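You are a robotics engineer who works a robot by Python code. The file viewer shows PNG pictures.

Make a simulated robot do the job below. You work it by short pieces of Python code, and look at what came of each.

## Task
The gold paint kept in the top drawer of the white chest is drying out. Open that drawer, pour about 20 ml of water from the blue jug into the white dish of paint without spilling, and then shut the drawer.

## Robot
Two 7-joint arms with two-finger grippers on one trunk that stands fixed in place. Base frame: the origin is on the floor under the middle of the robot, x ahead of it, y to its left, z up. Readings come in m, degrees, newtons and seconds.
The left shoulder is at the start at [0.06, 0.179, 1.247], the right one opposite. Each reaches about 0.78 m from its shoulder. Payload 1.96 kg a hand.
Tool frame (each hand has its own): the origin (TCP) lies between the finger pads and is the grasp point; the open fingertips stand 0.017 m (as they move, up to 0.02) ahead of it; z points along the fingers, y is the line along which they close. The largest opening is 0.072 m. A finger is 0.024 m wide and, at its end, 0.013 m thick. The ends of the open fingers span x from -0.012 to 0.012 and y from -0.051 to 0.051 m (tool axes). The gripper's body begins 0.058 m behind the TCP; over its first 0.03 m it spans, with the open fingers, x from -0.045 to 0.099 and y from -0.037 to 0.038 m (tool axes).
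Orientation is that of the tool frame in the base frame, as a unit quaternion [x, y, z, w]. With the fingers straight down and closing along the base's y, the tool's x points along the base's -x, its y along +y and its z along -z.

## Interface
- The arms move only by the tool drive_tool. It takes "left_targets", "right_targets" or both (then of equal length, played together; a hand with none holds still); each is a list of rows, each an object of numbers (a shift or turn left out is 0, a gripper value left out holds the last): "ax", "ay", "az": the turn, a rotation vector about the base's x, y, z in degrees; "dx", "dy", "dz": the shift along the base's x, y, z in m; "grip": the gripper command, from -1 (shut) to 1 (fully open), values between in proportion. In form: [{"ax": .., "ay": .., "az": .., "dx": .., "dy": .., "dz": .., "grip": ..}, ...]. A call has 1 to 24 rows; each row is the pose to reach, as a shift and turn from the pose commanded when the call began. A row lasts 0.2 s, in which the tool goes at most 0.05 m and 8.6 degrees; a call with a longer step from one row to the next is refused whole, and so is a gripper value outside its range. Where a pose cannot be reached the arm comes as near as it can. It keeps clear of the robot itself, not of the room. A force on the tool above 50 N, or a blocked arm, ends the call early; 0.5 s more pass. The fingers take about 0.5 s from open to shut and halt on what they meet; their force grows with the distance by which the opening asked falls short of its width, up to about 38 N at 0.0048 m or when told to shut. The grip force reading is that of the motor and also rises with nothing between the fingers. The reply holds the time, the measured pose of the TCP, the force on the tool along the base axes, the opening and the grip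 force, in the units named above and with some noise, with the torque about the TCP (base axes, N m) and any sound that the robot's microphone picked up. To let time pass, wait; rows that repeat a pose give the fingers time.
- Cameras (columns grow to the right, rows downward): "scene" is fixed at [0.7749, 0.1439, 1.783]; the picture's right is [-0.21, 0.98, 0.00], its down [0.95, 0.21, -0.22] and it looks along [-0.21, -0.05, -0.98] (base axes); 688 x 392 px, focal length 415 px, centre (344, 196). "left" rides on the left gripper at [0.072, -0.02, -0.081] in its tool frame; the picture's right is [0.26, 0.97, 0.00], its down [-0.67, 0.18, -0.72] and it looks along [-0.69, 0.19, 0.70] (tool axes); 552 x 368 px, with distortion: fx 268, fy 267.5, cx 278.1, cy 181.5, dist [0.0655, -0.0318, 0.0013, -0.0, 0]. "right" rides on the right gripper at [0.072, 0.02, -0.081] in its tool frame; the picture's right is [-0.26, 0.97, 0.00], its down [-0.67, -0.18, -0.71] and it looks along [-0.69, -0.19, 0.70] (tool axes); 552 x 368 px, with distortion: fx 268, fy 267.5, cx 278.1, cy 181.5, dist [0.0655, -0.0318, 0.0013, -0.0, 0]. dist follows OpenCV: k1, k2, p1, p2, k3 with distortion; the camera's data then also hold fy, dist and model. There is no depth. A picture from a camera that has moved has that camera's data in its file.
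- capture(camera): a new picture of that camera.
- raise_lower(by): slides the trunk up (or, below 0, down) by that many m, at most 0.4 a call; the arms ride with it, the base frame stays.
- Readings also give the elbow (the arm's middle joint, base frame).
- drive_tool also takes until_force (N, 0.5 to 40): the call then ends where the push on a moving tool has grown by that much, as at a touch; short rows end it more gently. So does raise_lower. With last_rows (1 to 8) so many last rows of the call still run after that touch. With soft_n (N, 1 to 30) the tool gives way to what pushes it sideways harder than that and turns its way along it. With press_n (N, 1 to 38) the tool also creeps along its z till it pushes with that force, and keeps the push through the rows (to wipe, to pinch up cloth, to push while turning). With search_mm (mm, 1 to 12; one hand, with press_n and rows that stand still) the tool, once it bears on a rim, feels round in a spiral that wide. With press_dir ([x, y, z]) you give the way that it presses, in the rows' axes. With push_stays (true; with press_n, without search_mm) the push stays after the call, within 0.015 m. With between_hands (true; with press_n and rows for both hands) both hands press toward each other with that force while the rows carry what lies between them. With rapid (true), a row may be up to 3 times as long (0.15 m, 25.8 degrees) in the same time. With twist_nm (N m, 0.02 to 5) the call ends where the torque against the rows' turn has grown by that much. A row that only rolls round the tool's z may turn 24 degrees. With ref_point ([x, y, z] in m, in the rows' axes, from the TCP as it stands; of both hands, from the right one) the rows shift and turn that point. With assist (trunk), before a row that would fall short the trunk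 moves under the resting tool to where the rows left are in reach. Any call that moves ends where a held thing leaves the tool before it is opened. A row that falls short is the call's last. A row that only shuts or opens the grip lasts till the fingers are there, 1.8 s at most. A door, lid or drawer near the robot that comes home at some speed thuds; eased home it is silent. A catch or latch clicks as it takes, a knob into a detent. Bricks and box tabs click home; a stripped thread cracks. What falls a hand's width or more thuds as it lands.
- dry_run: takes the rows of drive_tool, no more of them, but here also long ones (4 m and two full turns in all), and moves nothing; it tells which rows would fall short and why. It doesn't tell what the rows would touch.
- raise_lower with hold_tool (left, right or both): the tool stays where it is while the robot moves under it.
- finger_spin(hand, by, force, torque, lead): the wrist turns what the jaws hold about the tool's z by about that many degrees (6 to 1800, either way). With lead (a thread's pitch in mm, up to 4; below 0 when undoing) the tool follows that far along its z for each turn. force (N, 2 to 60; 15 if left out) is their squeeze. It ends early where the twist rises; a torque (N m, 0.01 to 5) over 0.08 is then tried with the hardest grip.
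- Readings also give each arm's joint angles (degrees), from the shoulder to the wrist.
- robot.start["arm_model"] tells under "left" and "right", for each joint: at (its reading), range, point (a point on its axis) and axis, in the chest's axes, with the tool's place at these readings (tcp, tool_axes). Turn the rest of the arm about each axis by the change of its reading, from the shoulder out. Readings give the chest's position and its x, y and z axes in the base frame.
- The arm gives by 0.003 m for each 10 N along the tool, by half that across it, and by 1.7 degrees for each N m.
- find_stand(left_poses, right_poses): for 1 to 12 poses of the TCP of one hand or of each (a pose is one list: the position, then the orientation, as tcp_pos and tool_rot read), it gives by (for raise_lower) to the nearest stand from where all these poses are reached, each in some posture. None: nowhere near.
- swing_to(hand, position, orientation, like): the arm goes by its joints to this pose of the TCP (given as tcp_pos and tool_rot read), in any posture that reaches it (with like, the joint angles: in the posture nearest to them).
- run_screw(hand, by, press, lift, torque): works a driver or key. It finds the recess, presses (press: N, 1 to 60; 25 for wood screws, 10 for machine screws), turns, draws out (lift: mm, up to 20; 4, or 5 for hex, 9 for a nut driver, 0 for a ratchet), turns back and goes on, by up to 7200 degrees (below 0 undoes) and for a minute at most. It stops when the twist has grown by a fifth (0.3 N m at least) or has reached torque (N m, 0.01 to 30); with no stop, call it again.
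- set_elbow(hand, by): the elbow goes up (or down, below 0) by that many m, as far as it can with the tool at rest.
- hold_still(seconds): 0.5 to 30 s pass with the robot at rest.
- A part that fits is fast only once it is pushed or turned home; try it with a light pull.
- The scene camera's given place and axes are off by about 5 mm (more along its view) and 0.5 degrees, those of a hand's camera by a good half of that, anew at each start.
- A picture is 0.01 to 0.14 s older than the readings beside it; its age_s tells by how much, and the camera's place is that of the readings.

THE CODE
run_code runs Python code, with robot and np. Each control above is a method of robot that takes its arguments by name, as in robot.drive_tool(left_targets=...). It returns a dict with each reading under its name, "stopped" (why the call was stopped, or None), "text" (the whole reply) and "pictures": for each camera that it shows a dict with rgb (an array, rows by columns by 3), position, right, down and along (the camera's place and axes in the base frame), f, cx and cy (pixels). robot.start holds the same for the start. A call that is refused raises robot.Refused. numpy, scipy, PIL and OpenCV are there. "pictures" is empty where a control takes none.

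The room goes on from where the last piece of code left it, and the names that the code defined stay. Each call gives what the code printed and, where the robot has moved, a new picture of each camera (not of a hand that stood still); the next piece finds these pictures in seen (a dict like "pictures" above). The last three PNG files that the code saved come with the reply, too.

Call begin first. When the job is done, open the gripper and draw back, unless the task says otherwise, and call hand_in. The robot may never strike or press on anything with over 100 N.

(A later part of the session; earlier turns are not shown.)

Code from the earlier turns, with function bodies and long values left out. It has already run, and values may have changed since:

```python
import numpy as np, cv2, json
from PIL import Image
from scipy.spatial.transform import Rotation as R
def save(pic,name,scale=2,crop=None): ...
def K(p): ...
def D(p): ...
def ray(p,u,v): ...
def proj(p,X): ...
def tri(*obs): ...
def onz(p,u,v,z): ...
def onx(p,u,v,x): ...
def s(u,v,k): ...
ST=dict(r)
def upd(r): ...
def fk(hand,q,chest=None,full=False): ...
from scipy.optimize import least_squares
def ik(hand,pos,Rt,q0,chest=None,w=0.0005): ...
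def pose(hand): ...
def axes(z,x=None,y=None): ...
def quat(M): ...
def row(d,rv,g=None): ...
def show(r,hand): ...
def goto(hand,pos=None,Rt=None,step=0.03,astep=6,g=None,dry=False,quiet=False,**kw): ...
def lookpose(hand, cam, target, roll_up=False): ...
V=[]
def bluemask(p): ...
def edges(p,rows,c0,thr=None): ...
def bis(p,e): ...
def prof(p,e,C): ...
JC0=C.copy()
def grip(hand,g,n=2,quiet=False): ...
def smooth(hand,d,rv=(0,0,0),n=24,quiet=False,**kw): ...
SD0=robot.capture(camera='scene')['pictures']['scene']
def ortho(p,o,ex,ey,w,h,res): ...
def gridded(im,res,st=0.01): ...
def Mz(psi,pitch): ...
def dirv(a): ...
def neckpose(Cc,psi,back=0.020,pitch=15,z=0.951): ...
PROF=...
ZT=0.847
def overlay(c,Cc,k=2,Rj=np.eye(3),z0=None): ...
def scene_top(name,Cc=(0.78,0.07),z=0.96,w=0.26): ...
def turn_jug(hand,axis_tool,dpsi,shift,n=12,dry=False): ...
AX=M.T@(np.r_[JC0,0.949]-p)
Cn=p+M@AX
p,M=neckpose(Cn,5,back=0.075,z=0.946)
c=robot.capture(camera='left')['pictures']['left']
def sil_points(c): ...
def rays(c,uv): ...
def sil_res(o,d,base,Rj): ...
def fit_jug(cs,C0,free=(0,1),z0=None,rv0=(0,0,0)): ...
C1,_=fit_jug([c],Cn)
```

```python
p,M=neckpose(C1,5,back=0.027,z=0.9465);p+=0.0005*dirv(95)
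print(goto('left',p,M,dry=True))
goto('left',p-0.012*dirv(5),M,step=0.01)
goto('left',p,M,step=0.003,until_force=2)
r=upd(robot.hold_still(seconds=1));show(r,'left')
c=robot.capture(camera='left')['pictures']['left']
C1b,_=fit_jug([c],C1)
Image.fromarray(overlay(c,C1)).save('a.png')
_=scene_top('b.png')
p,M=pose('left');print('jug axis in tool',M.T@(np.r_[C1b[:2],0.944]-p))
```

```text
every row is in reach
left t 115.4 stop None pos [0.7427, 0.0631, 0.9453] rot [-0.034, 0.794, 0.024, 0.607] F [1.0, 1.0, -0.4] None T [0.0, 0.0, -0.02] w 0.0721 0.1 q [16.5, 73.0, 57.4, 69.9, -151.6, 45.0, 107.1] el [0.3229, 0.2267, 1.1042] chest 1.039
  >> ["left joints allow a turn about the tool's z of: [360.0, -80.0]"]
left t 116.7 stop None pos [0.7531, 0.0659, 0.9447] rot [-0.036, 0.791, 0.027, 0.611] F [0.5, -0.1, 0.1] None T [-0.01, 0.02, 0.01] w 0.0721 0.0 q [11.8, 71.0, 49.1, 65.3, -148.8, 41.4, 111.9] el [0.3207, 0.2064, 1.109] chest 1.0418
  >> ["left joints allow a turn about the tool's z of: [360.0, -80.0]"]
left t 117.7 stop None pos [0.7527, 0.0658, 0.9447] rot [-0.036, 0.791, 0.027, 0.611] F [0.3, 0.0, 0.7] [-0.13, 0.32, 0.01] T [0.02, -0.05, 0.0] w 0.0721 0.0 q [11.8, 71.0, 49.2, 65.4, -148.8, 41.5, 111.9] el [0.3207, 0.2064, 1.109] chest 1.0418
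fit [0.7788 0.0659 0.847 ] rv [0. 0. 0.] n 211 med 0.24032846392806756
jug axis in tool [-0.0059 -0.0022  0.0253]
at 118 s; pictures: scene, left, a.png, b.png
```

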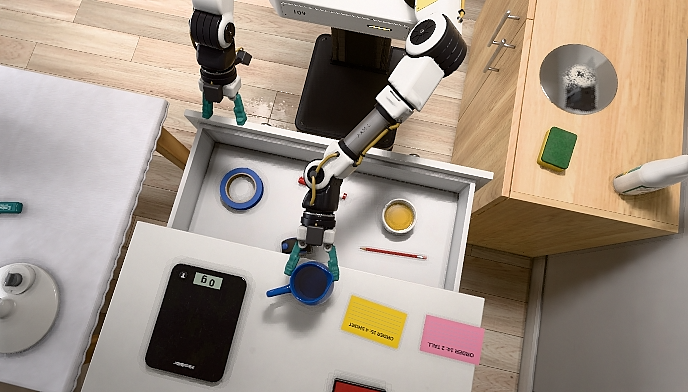

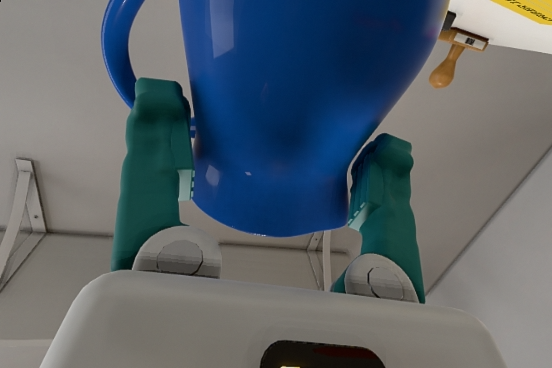

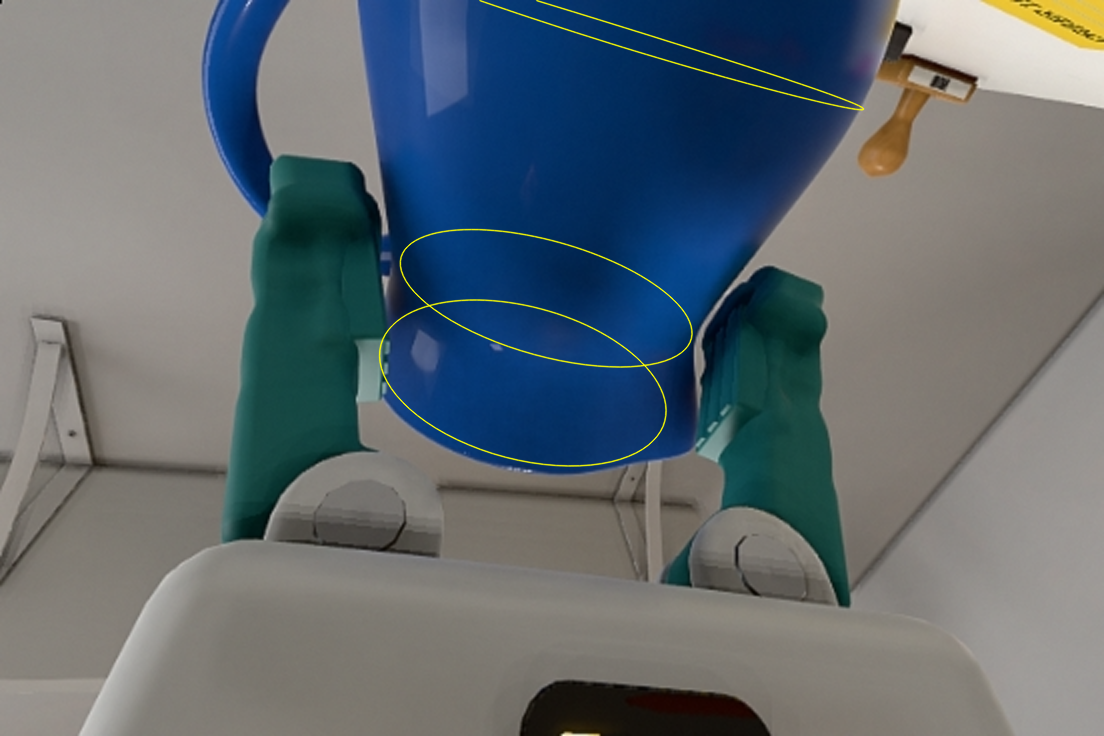

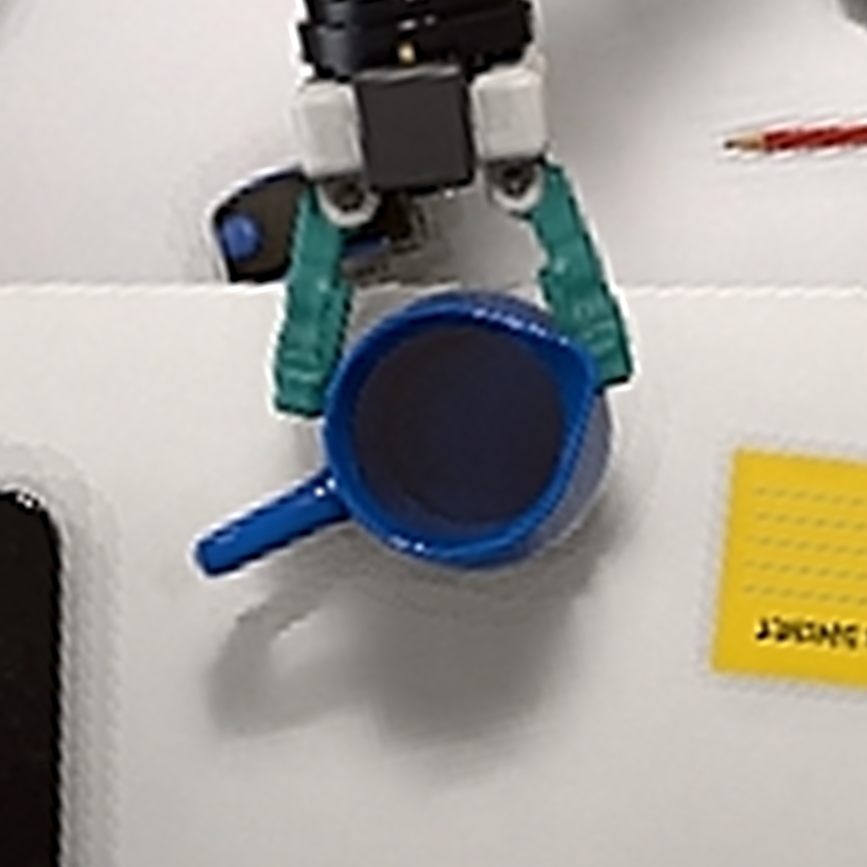

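```python
smooth('left',0.0025*dirv(5)+[0,-0.001,0.001],n=4)
grip('left',0.87,4)
r=upd(robot.hold_still(seconds=2));show(r,'left')
c=robot.capture(camera='left')['pictures']['left']
C1c,_=fit_jug([c],C1)
p,M=pose('left');AX=M.T@(np.r_[C1c[:2],0.944]-p);print(AX)
print(turn_jug('left',AX,-55,[-0.007,-0.02,0],n=20,dry=True))
if ST['left_finger_force']>12:
    turn_jug('left',AX,-20,[-0.004,-0.006,0])
c=robot.capture(camera='left')['pictures']['left']
p,M=pose('left');Cn=p+M@AX;print(Cn)
fit_jug([c],Cn)
Image.fromarray(overlay(c,Cn)).save('a.png')
```

```text
left t 118.6 stop None pos [0.7557, 0.0651, 0.948] rot [-0.036, 0.79, 0.028, 0.611] F [-0.7, 1.5, 0.9] None T [0.0, 0.02, 0.06] w 0.0721 0.2 q [11.3, 71.1, 49.1, 64.3, -148.0, 41.1, 111.0] el [0.3218, 0.2026, 1.1094] chest 1.0418
  >> ["left joints allow a turn about the tool's z of: [360.0, -80.0]"]
left t 120.9 stop None pos [0.7564, 0.0647, 0.9484] rot [-0.036, 0.791, 0.027, 0.61] F [-1.4, -2.5, 0.1] [-0.27, -0.07, 0.47] T [-0.05, -0.02, -0.08] w 0.0701 18.6 q [11.3, 71.2, 49.1, 64.0, -147.8, 40.8, 110.8] el [0.3218, 0.2029, 1.1086] chest 1.0418
  >> ["left joints allow a turn about the tool's z of: [360.0, -80.0]"]
left t 122.9 stop None pos [0.7564, 0.0647, 0.9484] rot [-0.036, 0.791, 0.028, 0.61] F [-0.5, -1.4, -0.3] [-1.07, -1.6, 0.13] T [-0.08, -0.02, -0.1] w 0.0701 19.0 q [11.3, 71.2, 49.1, 64.0, -147.8, 40.8, 110.8] el [0.3218, 0.2029, 1.1086] chest 1.0418
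fit [0.7813 0.0653 0.847 ] rv [0. 0. 0.] n 185 med 0.12379400590924183
[-0.0021 -0.0016  0.0251]
every row is in reach
left t 125.9 stop None pos [0.7557, 0.0681, 0.9482] rot [0.103, 0.786, -0.08, 0.605] F [1.1, -2.1, 3.5] [1.62, -0.78, 3.29] T [-0.03, -0.11, -0.02] w 0.0701 18.6 q [26.1, 78.3, 65.4, 68.2, -164.5, 20.7, 101.4] el [0.3163, 0.2662, 1.0807] chest 1.0397
  >> ["left joints allow a turn about the tool's z of: [270.0, -140.0]"]
[0.7793 0.0601 0.9438]
fit [0.7765 0.0603 0.847 ] rv [0. 0. 0.] n 193 med 0.12932671939311358
at 126 s; pictures: scene, left, a.png
```

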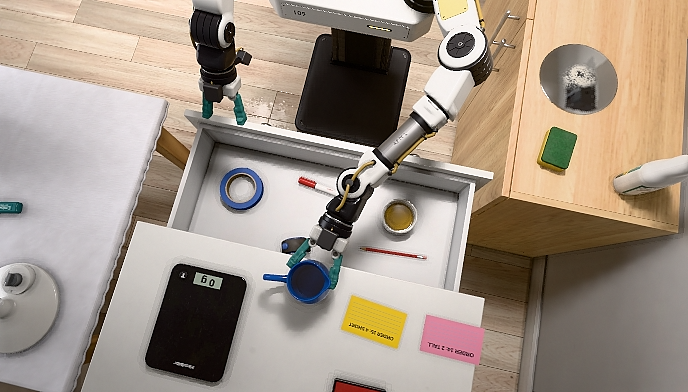

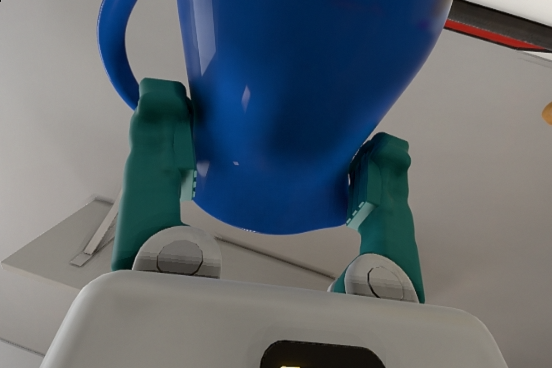

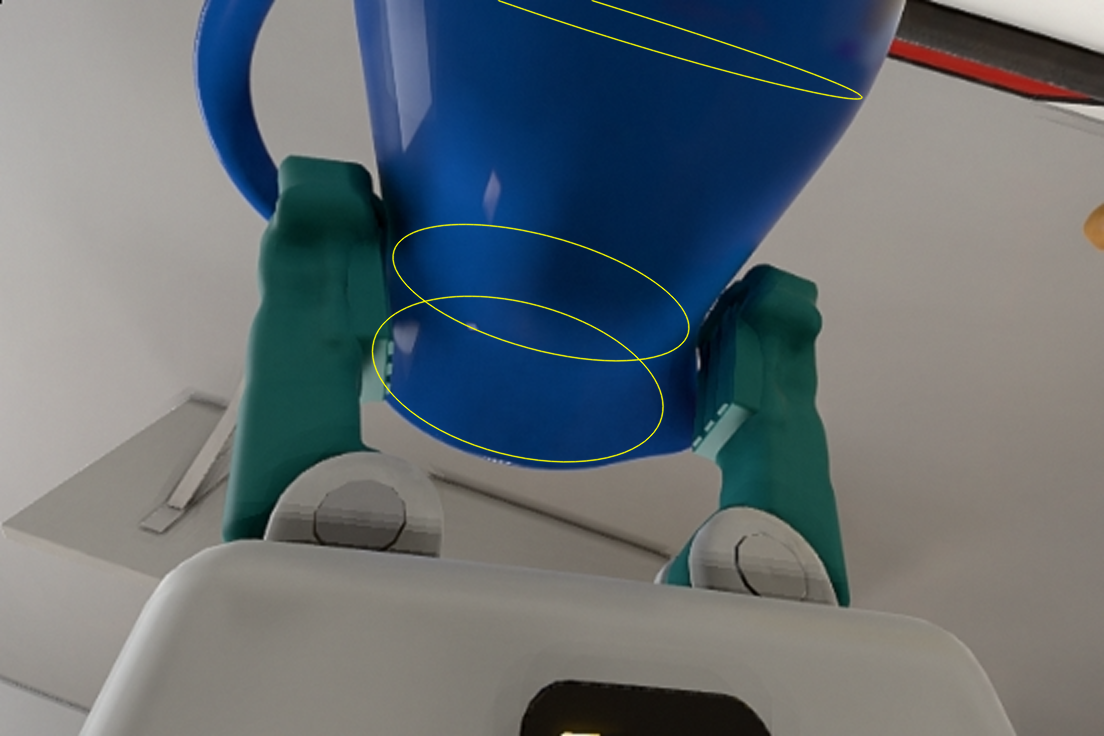

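```python
t=turn_jug('left',AX,-35,[-0.005,-0.016,0.0005],n=20,dry=True);print(t)
if t.startswith('every'):
    turn_jug('left',AX,-18,[-0.004,-0.008,0.0005],n=14)
    t=turn_jug('left',AX,-17,[-0.001,-0.008,0.0],n=14,dry=True);print(t)
    if t.startswith('every') and ST['left_finger_force']>10: turn_jug('left',AX,-17,[-0.001,-0.008,0.0],n=14)
c=robot.capture(camera='left')['pictures']['left']
p,M=pose('left');Cn=p+M@AX;print(Cn)
fit_jug([c],Cn)
Image.fromarray(overlay(c,Cn)).save('a.png')
_=scene_top('b.png')
```

```text
every row is in reach
left t 129.4 stop None pos [0.7562, 0.0679, 0.9482] rot [0.223, 0.761, -0.172, 0.585] F [2.0, -1.9, 4.2] [1.89, -0.69, 3.47] T [-0.16, -0.01, 0.01] w 0.0701 18.8 q [27.5, 80.5, 65.2, 59.3, -150.0, -5.9, 80.0] el [0.3133, 0.2762, 1.0711] chest 1.0397
  >> ["left joints allow a turn about the tool's z of: [260.0, -120.0]"]
every row is in reach
left t 132.9 stop None pos [0.7586, 0.0653, 0.9478] rot [0.334, 0.718, -0.259, 0.553] F [0.3, 1.3, 1.5] [-0.26, 1.14, 1.49] T [-0.04, 0.04, -0.01] w 0.0701 18.2 q [13.5, 82.7, 44.1, 29.3, -141.9, -41.6, 85.6] el [0.3284, 0.2219, 1.0492] chest 1.038
  >> ["left joints allow a turn about the tool's z of: [260.0, -90.0]"]
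[0.7733 0.0452 0.9434]
fit [0.7725 0.0454 0.847 ] rv [0. 0. 0.] n 186 med 0.18979664471360444
at 133 s; pictures: scene, left, a.png, b.png
```

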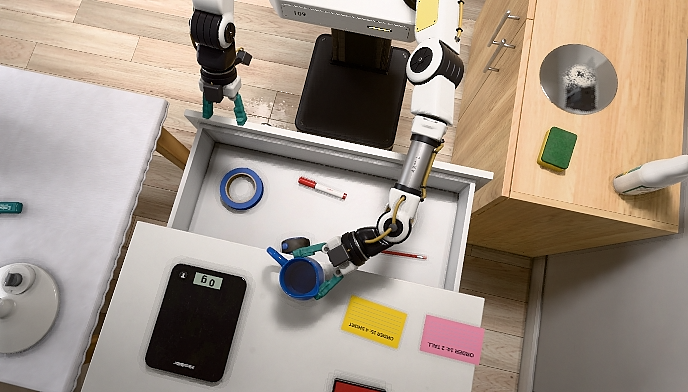

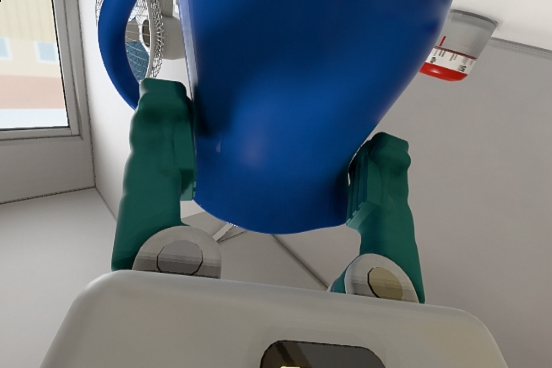

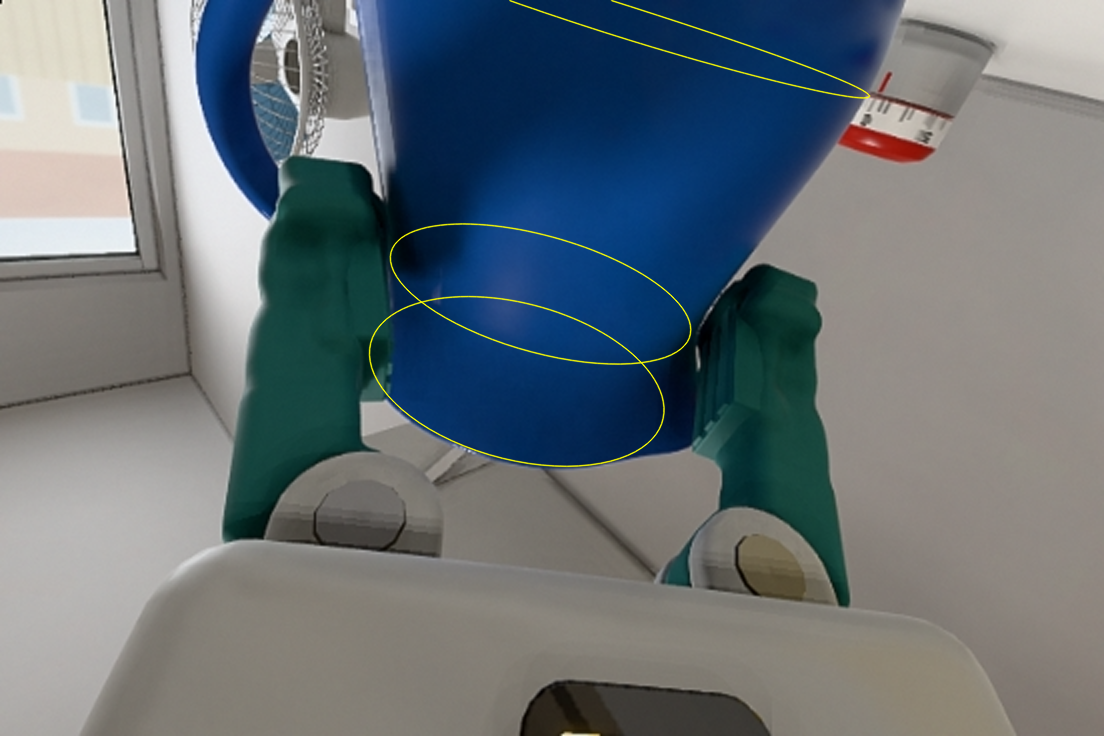

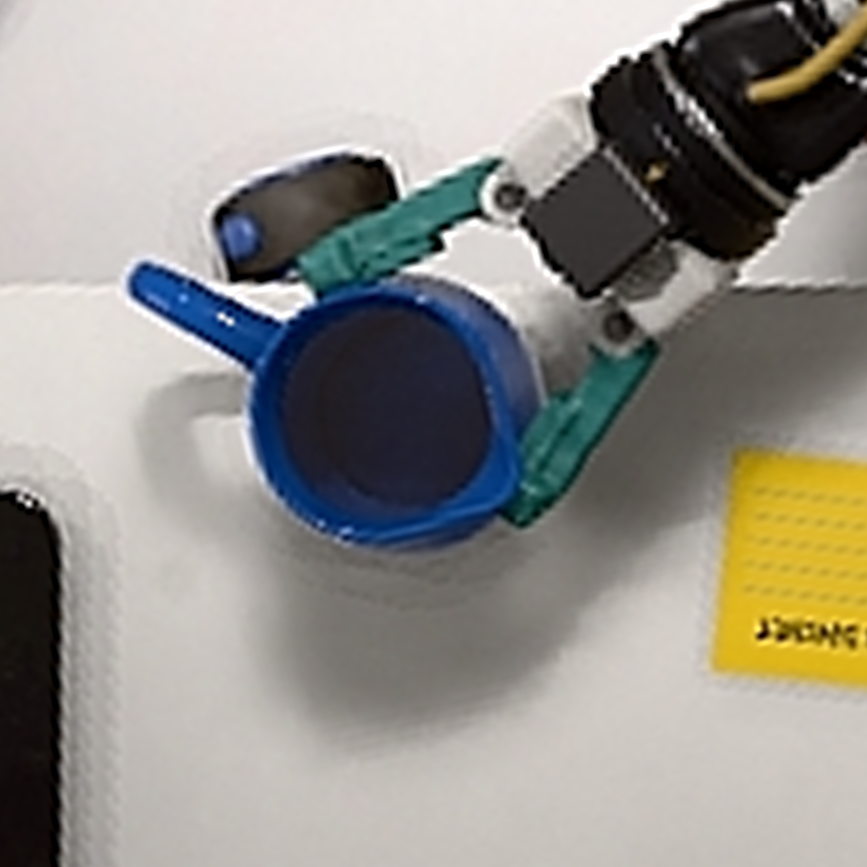

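```python
grip('left',1,3)
smooth('left',-0.07*dirv(-50),n=10)
cam=np.array([Cn[0],Cn[1],0.94])+0.02*dirv(-119)-0.24*dirv(-29)
p,M=lookpose('left',cam,np.array([Cn[0],Cn[1],0.95])+0.02*dirv(-119))
print(p,M[:,2],ik('left',p,M,ST['left_joint angles']))
print(goto('left',p,M,dry=True))
```

```text
left t 134.3 stop None pos [0.7585, 0.065, 0.9478] rot [0.334, 0.719, -0.256, 0.553] F [1.2, 0.5, 0.5] [0.12, 0.29, 0.05] T [-0.01, 0.01, 0.01] w 0.0717 0.1 q [13.6, 82.4, 44.1, 30.1, -141.7, -41.1, 85.2] el [0.3284, 0.2164, 1.049] chest 1.038
  >> ["left joints allow a turn about the tool's z of: [260.0, -90.0]"]
left t 136.8 stop None pos [0.7119, 0.1169, 0.9472] rot [0.336, 0.717, -0.258, 0.553] F [0.8, 0.2, -0.2] None T [0.0, 0.02, 0.0] w 0.0717 0.0 q [32.0, 72.8, 49.5, 59.3, -135.8, -35.7, 71.7] el [0.2988, 0.296, 1.0977] chest 1.038
  >> ["left joints allow a turn about the tool's z of: [250.0, -110.0]"]
[0.6501 0.0908 0.9389] [ 0.6354 -0.3561 -0.6852] (array([  11.3041,   40.9958,   18.9016,   86.8928, -141.1033,  -15.5003,
        100.0577]), np.float64(3.9675405034636647e-07), np.float64(0.0003574612442143972))
every row is in reach
at 137 s; pictures: scene, left
```

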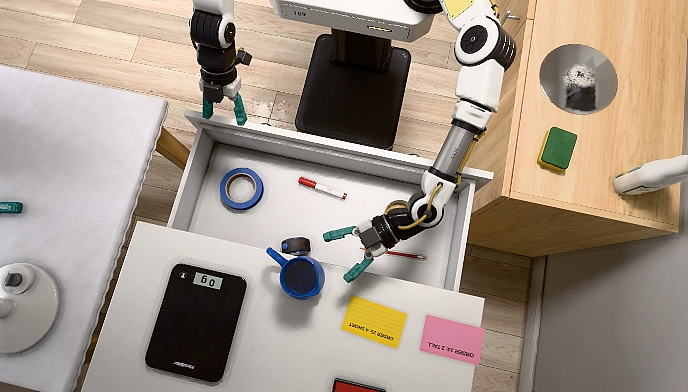

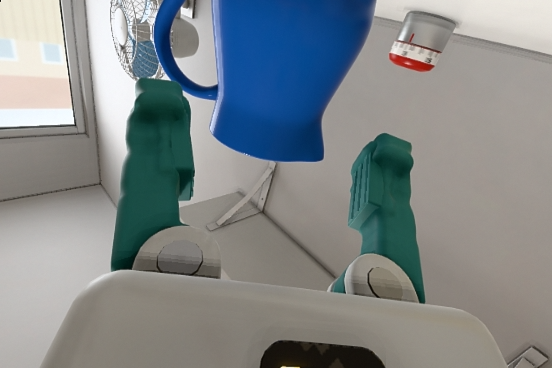

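```python
W=[robot.capture(camera='left')['pictures']['left']]
goto('left',p,M,step=0.02,astep=4)
robot.hold_still(seconds=0.5)
W.append(robot.capture(camera='left')['pictures']['left'])
C2,_=fit_jug(W,Cn)
Image.fromarray(gridded(ortho(W[1],np.r_[C2[:2],0.907]+0.02*dirv(-119),dirv(-119),[0,0,-1],0.18,0.15,0.00015),0.00015)).save('a.png')
cS,im=scene_top(None,C2[:2],0.955,0.24)
Image.fromarray(gridded(im,0.0003)).save('b.png')
```

```text
left t 139.2 stop None pos [0.6494, 0.0922, 0.9406] rot [0.346, 0.851, -0.047, 0.393] F [-0.1, -0.7, 0.3] None T [-0.01, -0.02, -0.02] w 0.0717 0.1 q [11.0, 40.0, 18.4, 87.7, -140.6, -15.3, 100.0] el [0.2565, 0.2062, 1.2245] chest 1.038
  >> ["left joints allow a turn about the tool's z of: [290.0, -90.0]"]
fit [0.7724 0.0467 0.847 ] rv [0. 0. 0.] n 551 med 2.2314786124221357
at 140 s; pictures: scene, left, a.png, b.png
```

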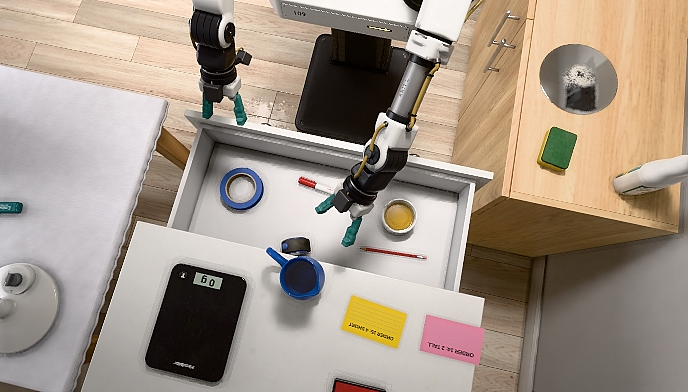

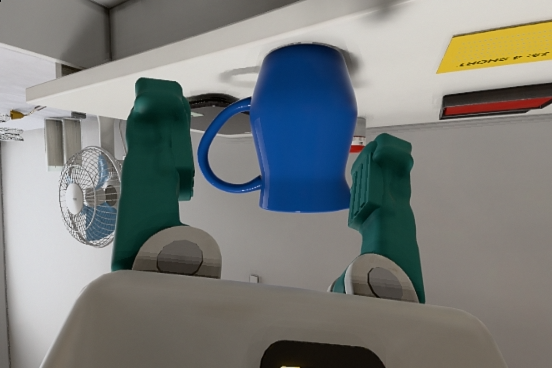

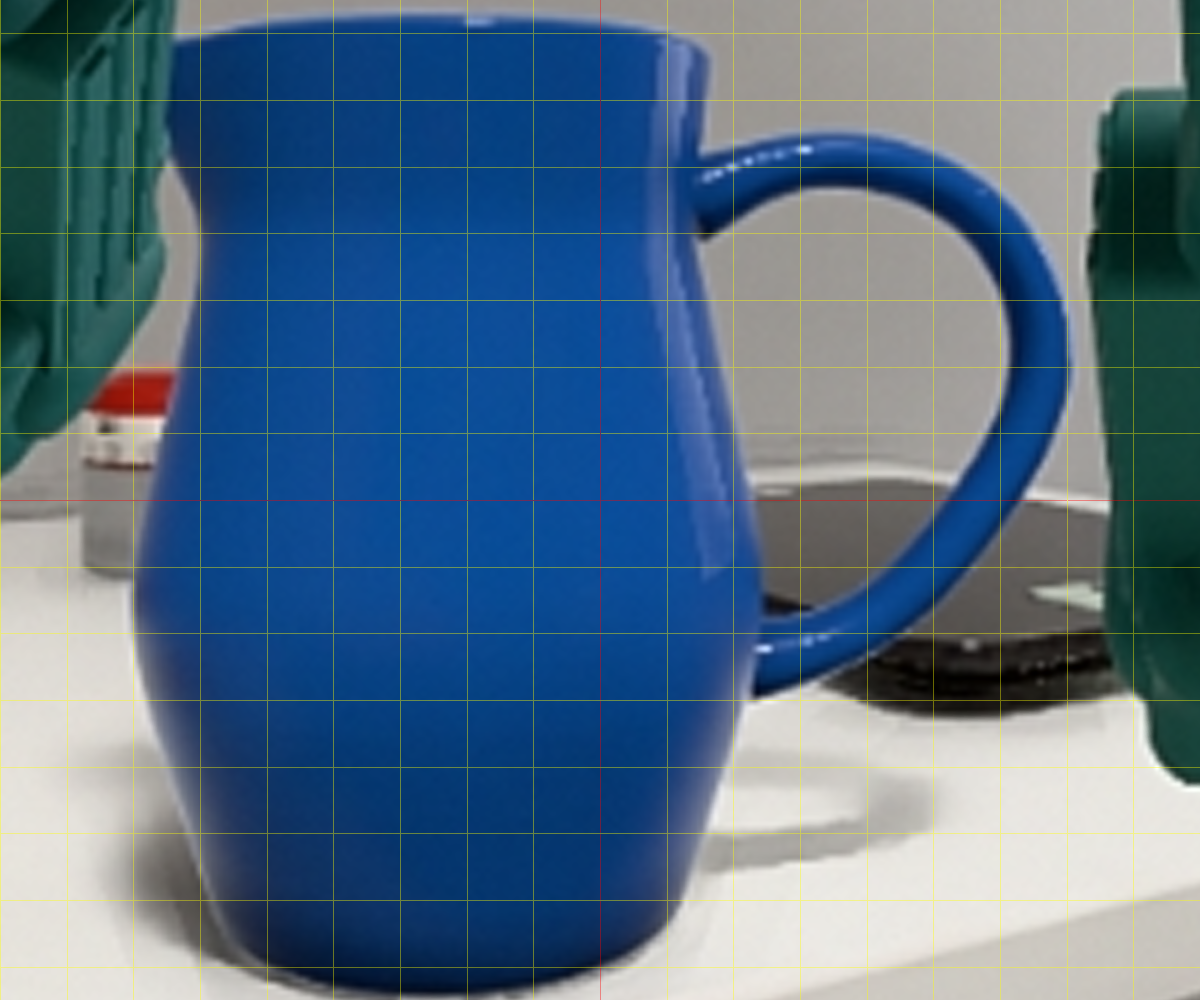

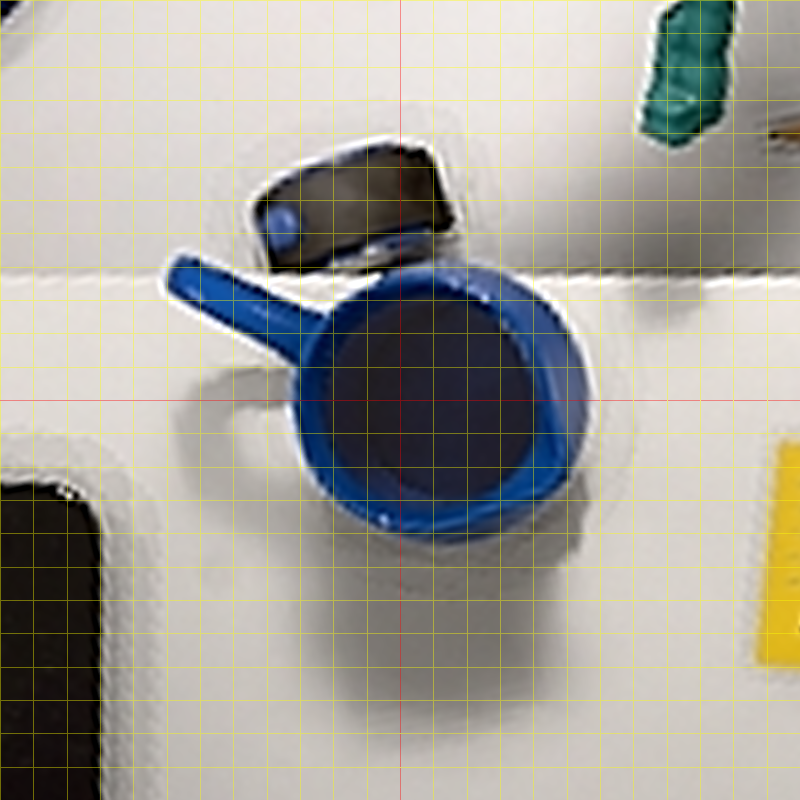

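```python
fit_jug([W[0]],Cn);fit_jug([W[1]],Cn);fit_jug([W[1]],Cn,(0,1,2))
print(onz(SD0,399,217,0.71))
DC=np.array([0.572,0.245,0.70])
def viewpose(hand,az,el,dist,up,target):
    cam=target+dist*(np.cos(np.radians(el))*dirv(az)+[0,0,np.sin(np.radians(el))])
    a=-(np.cos(np.radians(el-up))*dirv(az)+[0,0,np.sin(np.radians(el-up))])
    return lookpose(hand,cam,cam+a)+(cam,)
for ch in(1.04,1.10):
  for az,el in((90,45),(105,45),(120,50),(135,55),(150,58),(180,62)):
    p,M,cam=viewpose('left',az,el,0.24,20,DC)
    for q0 in([30,60,30,70,10,40,-90],):
        q,e1,e2=ik('left',p,M,q0,chest=[0.0018,0.0019,ch]);pts=fk('left',q,[0.0018,0.0019,ch],True)[2]
        print(ch,az,el,'cam',cam,'tcp',p,np.round(q),round(e1,4),round(e2,1),'elbow',pts[3])
```

```text
fit [0.7736 0.0446 0.847 ] rv [0. 0. 0.] n 314 med 1.0104680907019048
fit [0.7759 0.0477 0.847 ] rv [0. 0. 0.] n 237 med 1.2860107698620185
fit [0.7716 0.0485 0.8494] rv [0. 0. 0.] n 237 med 0.7221956513585315
[0.5679 0.2461 0.71  ]
1.04 90 45 cam [0.572  0.4147 0.8697] tcp [0.5721 0.3173 0.8181] [  33.   60.   21.   68.   -0.   54. -127.] 0.0107 6.5 elbow [0.2758 0.3073 1.146 ]
1.04 105 45 cam [0.5281 0.4089 0.8697] tcp [0.5534 0.3149 0.8181] [  36.   59.   22.   71.   -0.   54. -114.] 0.0014 0.9 elbow [0.2678 0.3146 1.1526]
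1.04 120 50 cam [0.4949 0.3786 0.8839] tcp [0.5412 0.2986 0.8239] [ 33.  52.  20.  82.  -2.  46. -95.] 0.0 0.0 elbow [0.2611 0.2956 1.1823]
1.04 135 55 cam [0.4747 0.3423 0.8966] tcp [0.5362 0.281  0.8288] [ 24.  47.  13.  87.  -1.  43. -75.] 0.0 0.0 elbow [0.2637 0.2638 1.2   ]
1.04 150 58 cam [0.4619 0.3086 0.9035] tcp [0.534  0.2671 0.8313] [ 17.  45.   7.  88.  -1.  42. -57.] 0.0 0.0 elbow [0.267  0.2394 1.2067]
1.04 180 62 cam [0.4593 0.245  0.9119] tcp [0.5373 0.2451 0.8341] [  7.  46.  -2.  86.   3.  46. -25.] 0.0 0.0 elbow [0.2758 0.2059 1.2041]
1.1 90 45 cam [0.572  0.4147 0.8697] tcp [0.5721 0.3173 0.8181] [  31.   70.   19.   60.   -0.   54. -129.] 0.0076 4.5 elbow [0.2922 0.3078 1.1605]
1.1 105 45 cam [0.5281 0.4089 0.8697] tcp [0.5534 0.3149 0.8181] [  36.   69.   23.   66.   -3.   51. -114.] 0.0 0.0 elbow [0.281  0.3222 1.1697]
1.1 120 50 cam [0.4949 0.3786 0.8839] tcp [0.5412 0.2986 0.8239] [ 32.  60.  18.  79.  -2.  41. -96.] 0.0 0.0 elbow [0.2788 0.3012 1.2069]
1.1 135 55 cam [0.4747 0.3423 0.8966] tcp [0.5362 0.281  0.8288] [ 23.  55.  10.  84.  -0.  37. -77.] 0.0 0.0 elbow [0.2849 0.2668 1.2263]
1.1 150 58 cam [0.4619 0.3086 0.9035] tcp [0.534  0.2671 0.8313] [ 15.  54.   4.  86.   2.  36. -60.] 0.0 0.0 elbow [0.2898 0.239  1.2335]
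1.1 180 62 cam [0.4593 0.245  0.9119] tcp [0.5373 0.2451 0.8341] [  4.  54.  -5.  84.   7.  40. -28.] 0.0 0.0 elbow [0.298  0.201  1.2306]
at 140 s; pictures: none, as the robot has not moved
```

```python
r=goto('left',[0.56,0.20,1.10],None)
r=upd(robot.raise_lower(by=0.06))
p,M,cam=viewpose('left',135,55,0.24,20,DC)
pp=p+[-0.05,0,0.28]
q,e1,e2=ik('left',pp,M,[24,20,13,100,0,40,-75]);print(q,e1,e2)
pp=p+[-0.03,0,0.20]
q,e1,e2=ik('left',pp,M,[24,20,13,100,0,40,-75]);print(q,e1,e2)
r=upd(robot.swing_to(hand='left',position=[float(a) for a in pp],orientation=quat(M),like=[float(a) for a in q]));show(r,'left')
```

```text
left t 141.9 stop None pos [0.5638, 0.1997, 1.0988] rot [0.346, 0.851, -0.047, 0.393] F [-0.1, 0.2, -0.2] None T [0.01, 0.02, 0.02] w 0.0717 0.0 q [23.7, 10.8, 12.2, 98.2, -137.7, -41.4, 98.3] el [0.1394, 0.2066, 1.2969] chest 1.0386
  >> ["left joints allow a turn about the tool's z of: [280.0, -70.0]"]
[ 50.4156  13.3945  37.6648 101.1505  -0.0118  54.     -74.0523] 0.01610446483069631 9.567095307948982
[ 31.9229  25.5376  19.3244  94.7997  -0.0091  54.     -74.8992] 0.003985274865874425 2.4449639799985756
left t 146.6 stop None pos [0.5068, 0.2819, 1.0289] rot [0.499, 0.863, -0.022, 0.077] F [-0.1, -0.5, -0.8] None T [-0.02, 0.01, -0.02] w 0.0717 0.1 q [-35.8, 64.0, -87.9, 91.9, -106.7, -88.9, 64.5] el [0.2791, 0.0615, 1.2142] chest 1.0987
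at 147 s; pictures: scene, right, left
```

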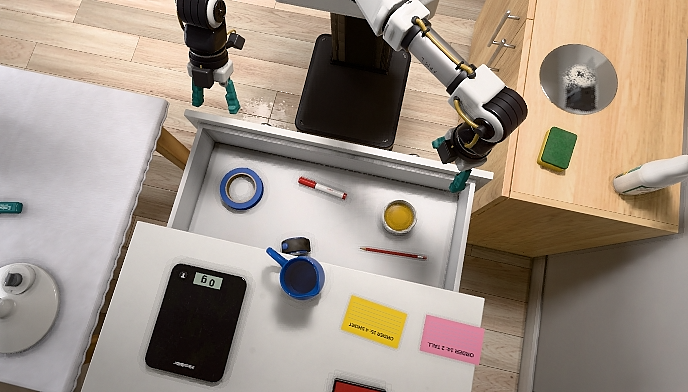

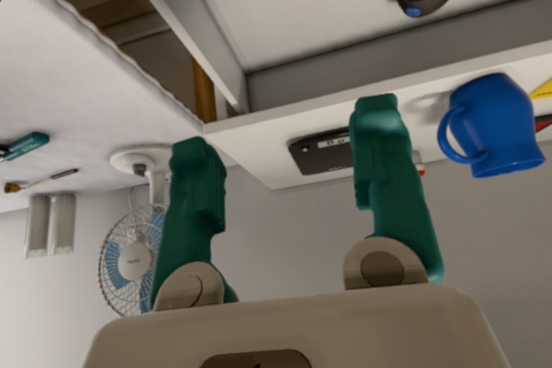

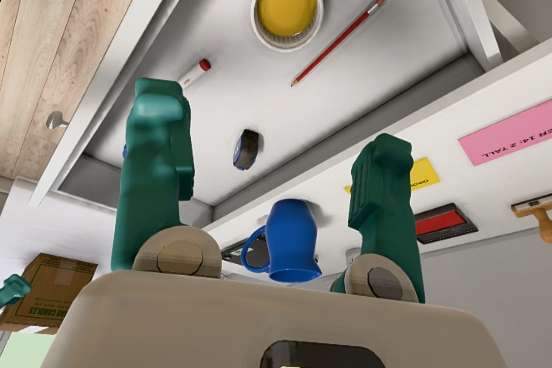

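```python
Mp=Mz(-30,62);pp=np.array([0.52,0.29,1.05])
q,e1,e2=ik('left',pp,Mp,[24,20,13,100,0,40,-75]);print(q,e1,e2)
assert e1<1e-4
r=upd(robot.swing_to(hand='left',position=[float(a) for a in pp],orientation=quat(Mp),like=[float(a) for a in q]));show(r,'left')
DV=[]
for az,el,dist in((165,58,0.27),(135,55,0.25),(105,45,0.25)):
    p,M,cam=viewpose('left',az,el,dist,18,DC)
    t=goto('left',p,M,dry=True);print(p,t)
    if not t.startswith('every'):break
    goto('left',p,M,step=0.025,astep=4)
    robot.hold_still(seconds=0.5)
    DV.append(robot.capture(camera='left')['pictures']['left'])
for i,c in enumerate(DV):
    u,v=proj(c,DC)[0].astype(int);print(u,v)
    save(c,'abc'[i]+'.png',6,(u-80,max(0,v-80),u+80,v+80))
```

```text
[ 34.114   20.8512  14.2092  99.3985  23.8264  44.9528 -66.285 ] 4.476078001651119e-08 6.175035888743844e-05
left t 151.2 stop None pos [0.5195, 0.2906, 1.0497] rot [0.25, 0.937, -0.064, 0.234] F [-0.2, -0.5, 0.0] None T [0.0, -0.02, 0.0] w 0.0717 0.0 q [32.7, 20.0, 12.3, 100.2, 25.3, 45.0, -67.2] el [0.1694, 0.2395, 1.3431] chest 1.0996
[0.5118 0.2613 0.8539] every row is in reach
left t 153.3 stop None pos [0.512, 0.2599, 0.8521] rot [0.262, 0.965, -0.001, 0.036] F [1.0, 0.8, -0.5] None T [-0.02, -0.03, 0.0] w 0.0717 0.3 q [10.9, 46.3, -0.3, 94.2, 3.8, 35.8, -44.4] el [0.2757, 0.2195, 1.2635] chest 1.0985
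  >> ["left joints allow a turn about the tool's z of: [170.0, -250.0]"]
[0.5305 0.2867 0.834 ] every row is in reach
left t 155.8 stop None pos [0.5313, 0.2859, 0.8354] rot [0.502, 0.863, -0.017, 0.064] F [0.4, 0.0, -0.6] None T [0.05, -0.04, 0.02] w 0.0717 0.1 q [22.9, 53.3, 10.1, 86.0, -2.3, 37.7, -75.7] el [0.2794, 0.2668, 1.235] chest 1.0985
  >> ["left joints allow a turn about the tool's z of: [130.0, -280.0]"]
[0.5511 0.3235 0.8218] every row is in reach
left t 158.9 stop None pos [0.551, 0.3249, 0.8216] rot [0.699, 0.698, -0.078, 0.13] F [-0.3, -0.8, -0.8] None T [-0.01, -0.03, 0.05] w 0.0717 0.0 q [36.4, 67.1, 23.2, 67.0, -5.4, 51.5, -112.9] el [0.2762, 0.322, 1.1756] chest 1.0985
  >> ["left joints allow a turn about the tool's z of: [70.0, -300.0]"]
278 94
277 92
278 94
at 159 s; pictures: scene, left, a.png, b.png, c.png
```

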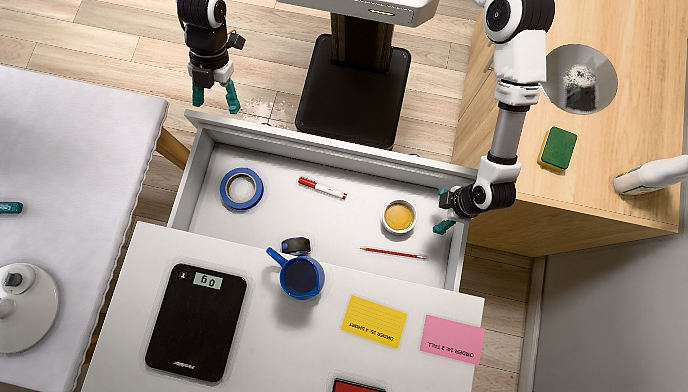

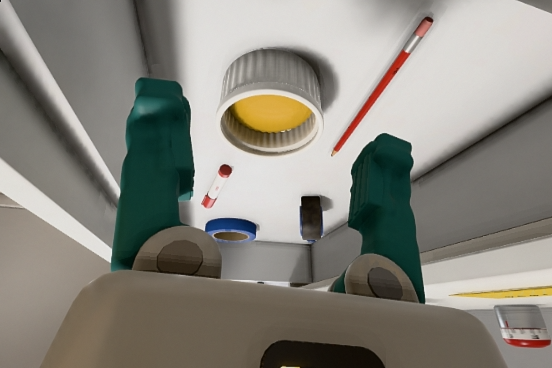

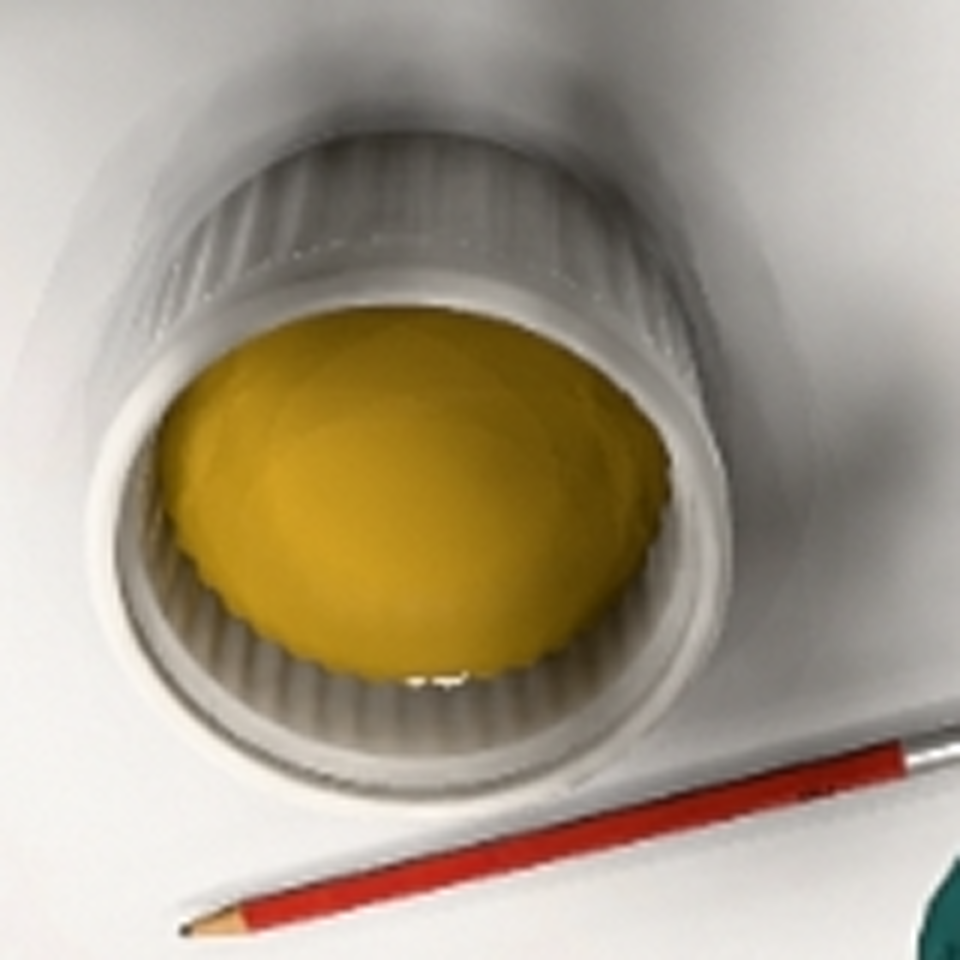

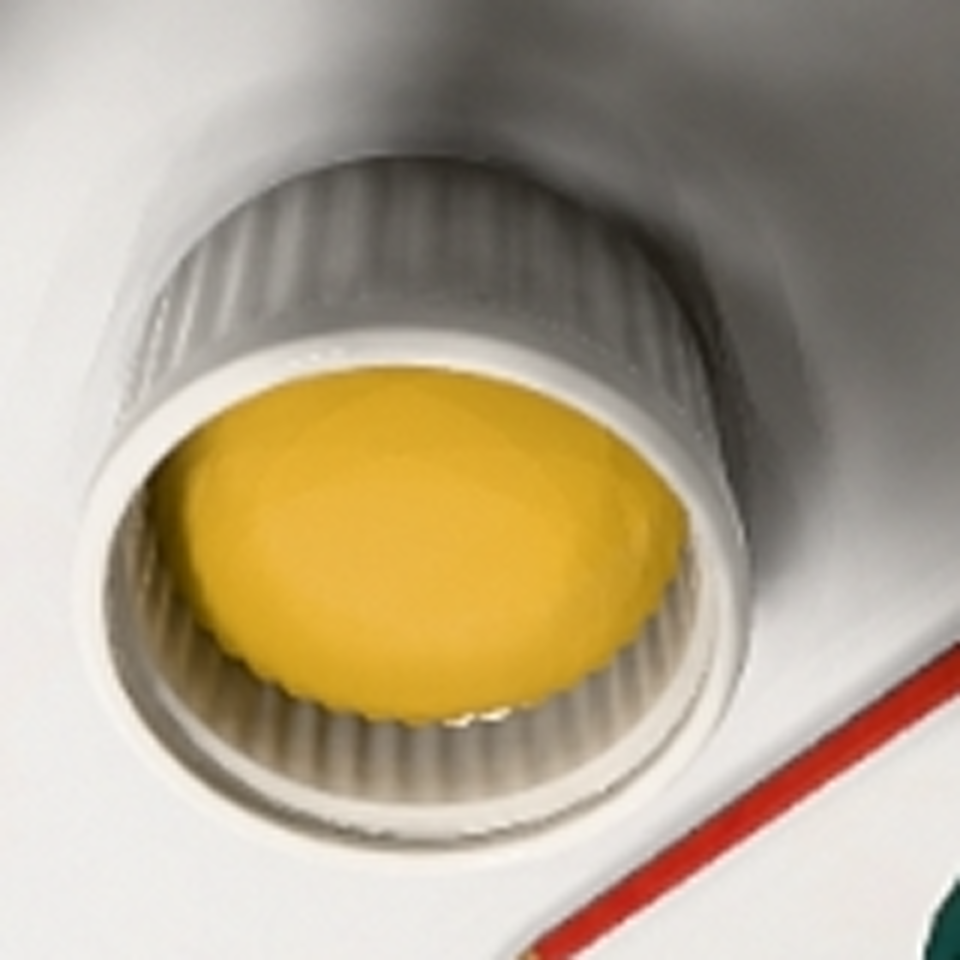

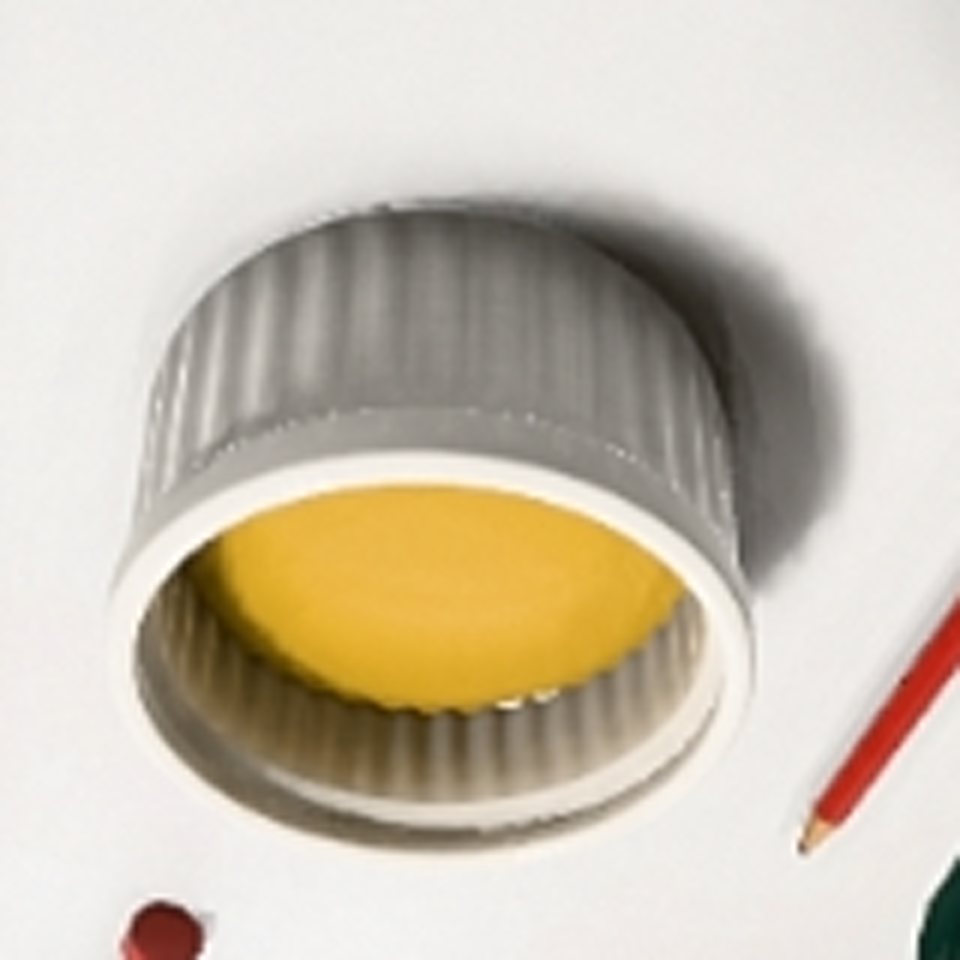

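```python
from scipy.ndimage import map_coordinates as mc
def paint_contour(c,near=None,thr=0.68):
    im=c['rgb'].astype(np.float32)
    sat=(im[...,0]-im[...,2])/(im[...,0]+8)
    k=4
    s4=cv2.resize(sat,None,fx=k,fy=k,interpolation=cv2.INTER_CUBIC)
    yel=cv2.resize(((im[...,1]/(im[...,0]+1))>0.55).astype(np.uint8),None,fx=k,fy=k,interpolation=cv2.INTER_NEAREST)
    m=((s4>thr)&(yel>0)).astype(np.uint8)
    n,lab,st,cen=cv2.connectedComponentsWithStats(m)
    u=proj(c,DC)[0]*k
    cand=[i for i in range(1,n) if st[i,4]>3000 and np.linalg.norm(cen[i]-u)<250]
    i=max(cand,key=lambda i:st[i,4])
    cs,_=cv2.findContours((lab==i).astype(np.uint8),cv2.RETR_EXTERNAL,cv2.CHAIN_APPROX_NONE)
    return (cs[0][::3,0]+.5)/k-.5
def split(c,ct):
    a=ct[ct[:,0].argmin()];b=ct[ct[:,0].argmax()]
    vv=a[1]+(ct[:,0]-a[0])*(b[1]-a[1])/(b[0]-a[0])
    inner=(ct[:,0]>a[0]+2)&(ct[:,0]<b[0]-2)
    return ct[(ct[:,1]<vv-3)&inner],ct[(ct[:,1]>vv+3)&inner]
def circ_res(c,uv,cx,cy,z,rr):
    o,d=rays(c,uv);X=o+d*((z-o[2])/d[:,2])[:,None]
    return np.hypot(X[:,0]-cx,X[:,1]-cy)-rr
DS=[split(c,paint_contour(c,thr=0.6)) for c in DV]
farrim=[[(114,520),(130,620),(260,765),(420,803),(600,745)],[(104,600),(130,700),(250,812),(420,850),(600,797),(700,700)],[(135,660),(170,752),(300,835),(430,853),(600,820),(700,742)]]
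org=[(198,14),(197,12),(198,14)]
FR=[np.array([[(u+.5)/6-.5+o[0],(v+.5)/6-.5+o[1]] for u,v in f]) for f,o in zip(farrim,org)]
def f(x):
    cx,cy,zr,rr,zl,rl=x;e=[]
    for c,(n_,f_),fr in zip(DV,DS,FR):
        e+=[circ_res(c,n_,cx,cy,zr,rr),circ_res(c,f_,cx,cy,zl,rl),4*circ_res(c,fr,cx,cy,zr,rr)]
    return np.concatenate(e)*1000
o=least_squares(f,[0.57,0.245,0.72,0.04,0.695,0.037],loss='soft_l1',f_scale=0.4,x_scale=0.001);print(o.x,np.median(np.abs(o.fun)))
DF=o.x
print('pencil tip',tri((DV[0],198+185/6,14+931/6),(DV[2],198+802/6,14+850/6)))
def dish_overlay(c,DF,k=6,w=80,ctr=None):
    u,v=proj(c,DC)[0].astype(int);u0=max(0,u-w);v0=max(0,v-w)
    im=cv2.resize(np.ascontiguousarray(c['rgb'][v0:v0+2*w,u0:u0+2*w]),None,fx=k,fy=k,interpolation=cv2.INTER_CUBIC)
    a=np.linspace(0,2*np.pi,90)
    for z,rr,col in((DF[2],DF[3],(255,0,0)),(DF[4],DF[5],(0,0,255))):
        uv=(proj(c,np.c_[DF[0]+rr*np.cos(a),DF[1]+rr*np.sin(a),0*a+z])-[u0,v0]+.5)*k-.5
        cv2.polylines(im,[np.round(uv*16).astype(np.int32)],False,col,1,cv2.LINE_AA,4)
    return im
Image.fromarray(np.hstack([dish_overlay(c,DF,4,70) for c in DV])).save('a.png')
```

```text
[0.5648 0.2357 0.7337 0.0404 0.7063 0.0395] 0.6164977063844654
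pencil tip (array([0.6673, 0.1517, 0.6902]), [array([-0. ,  0.2]), array([-0.1, -0.1])])
at 159 s; pictures: a.png
```

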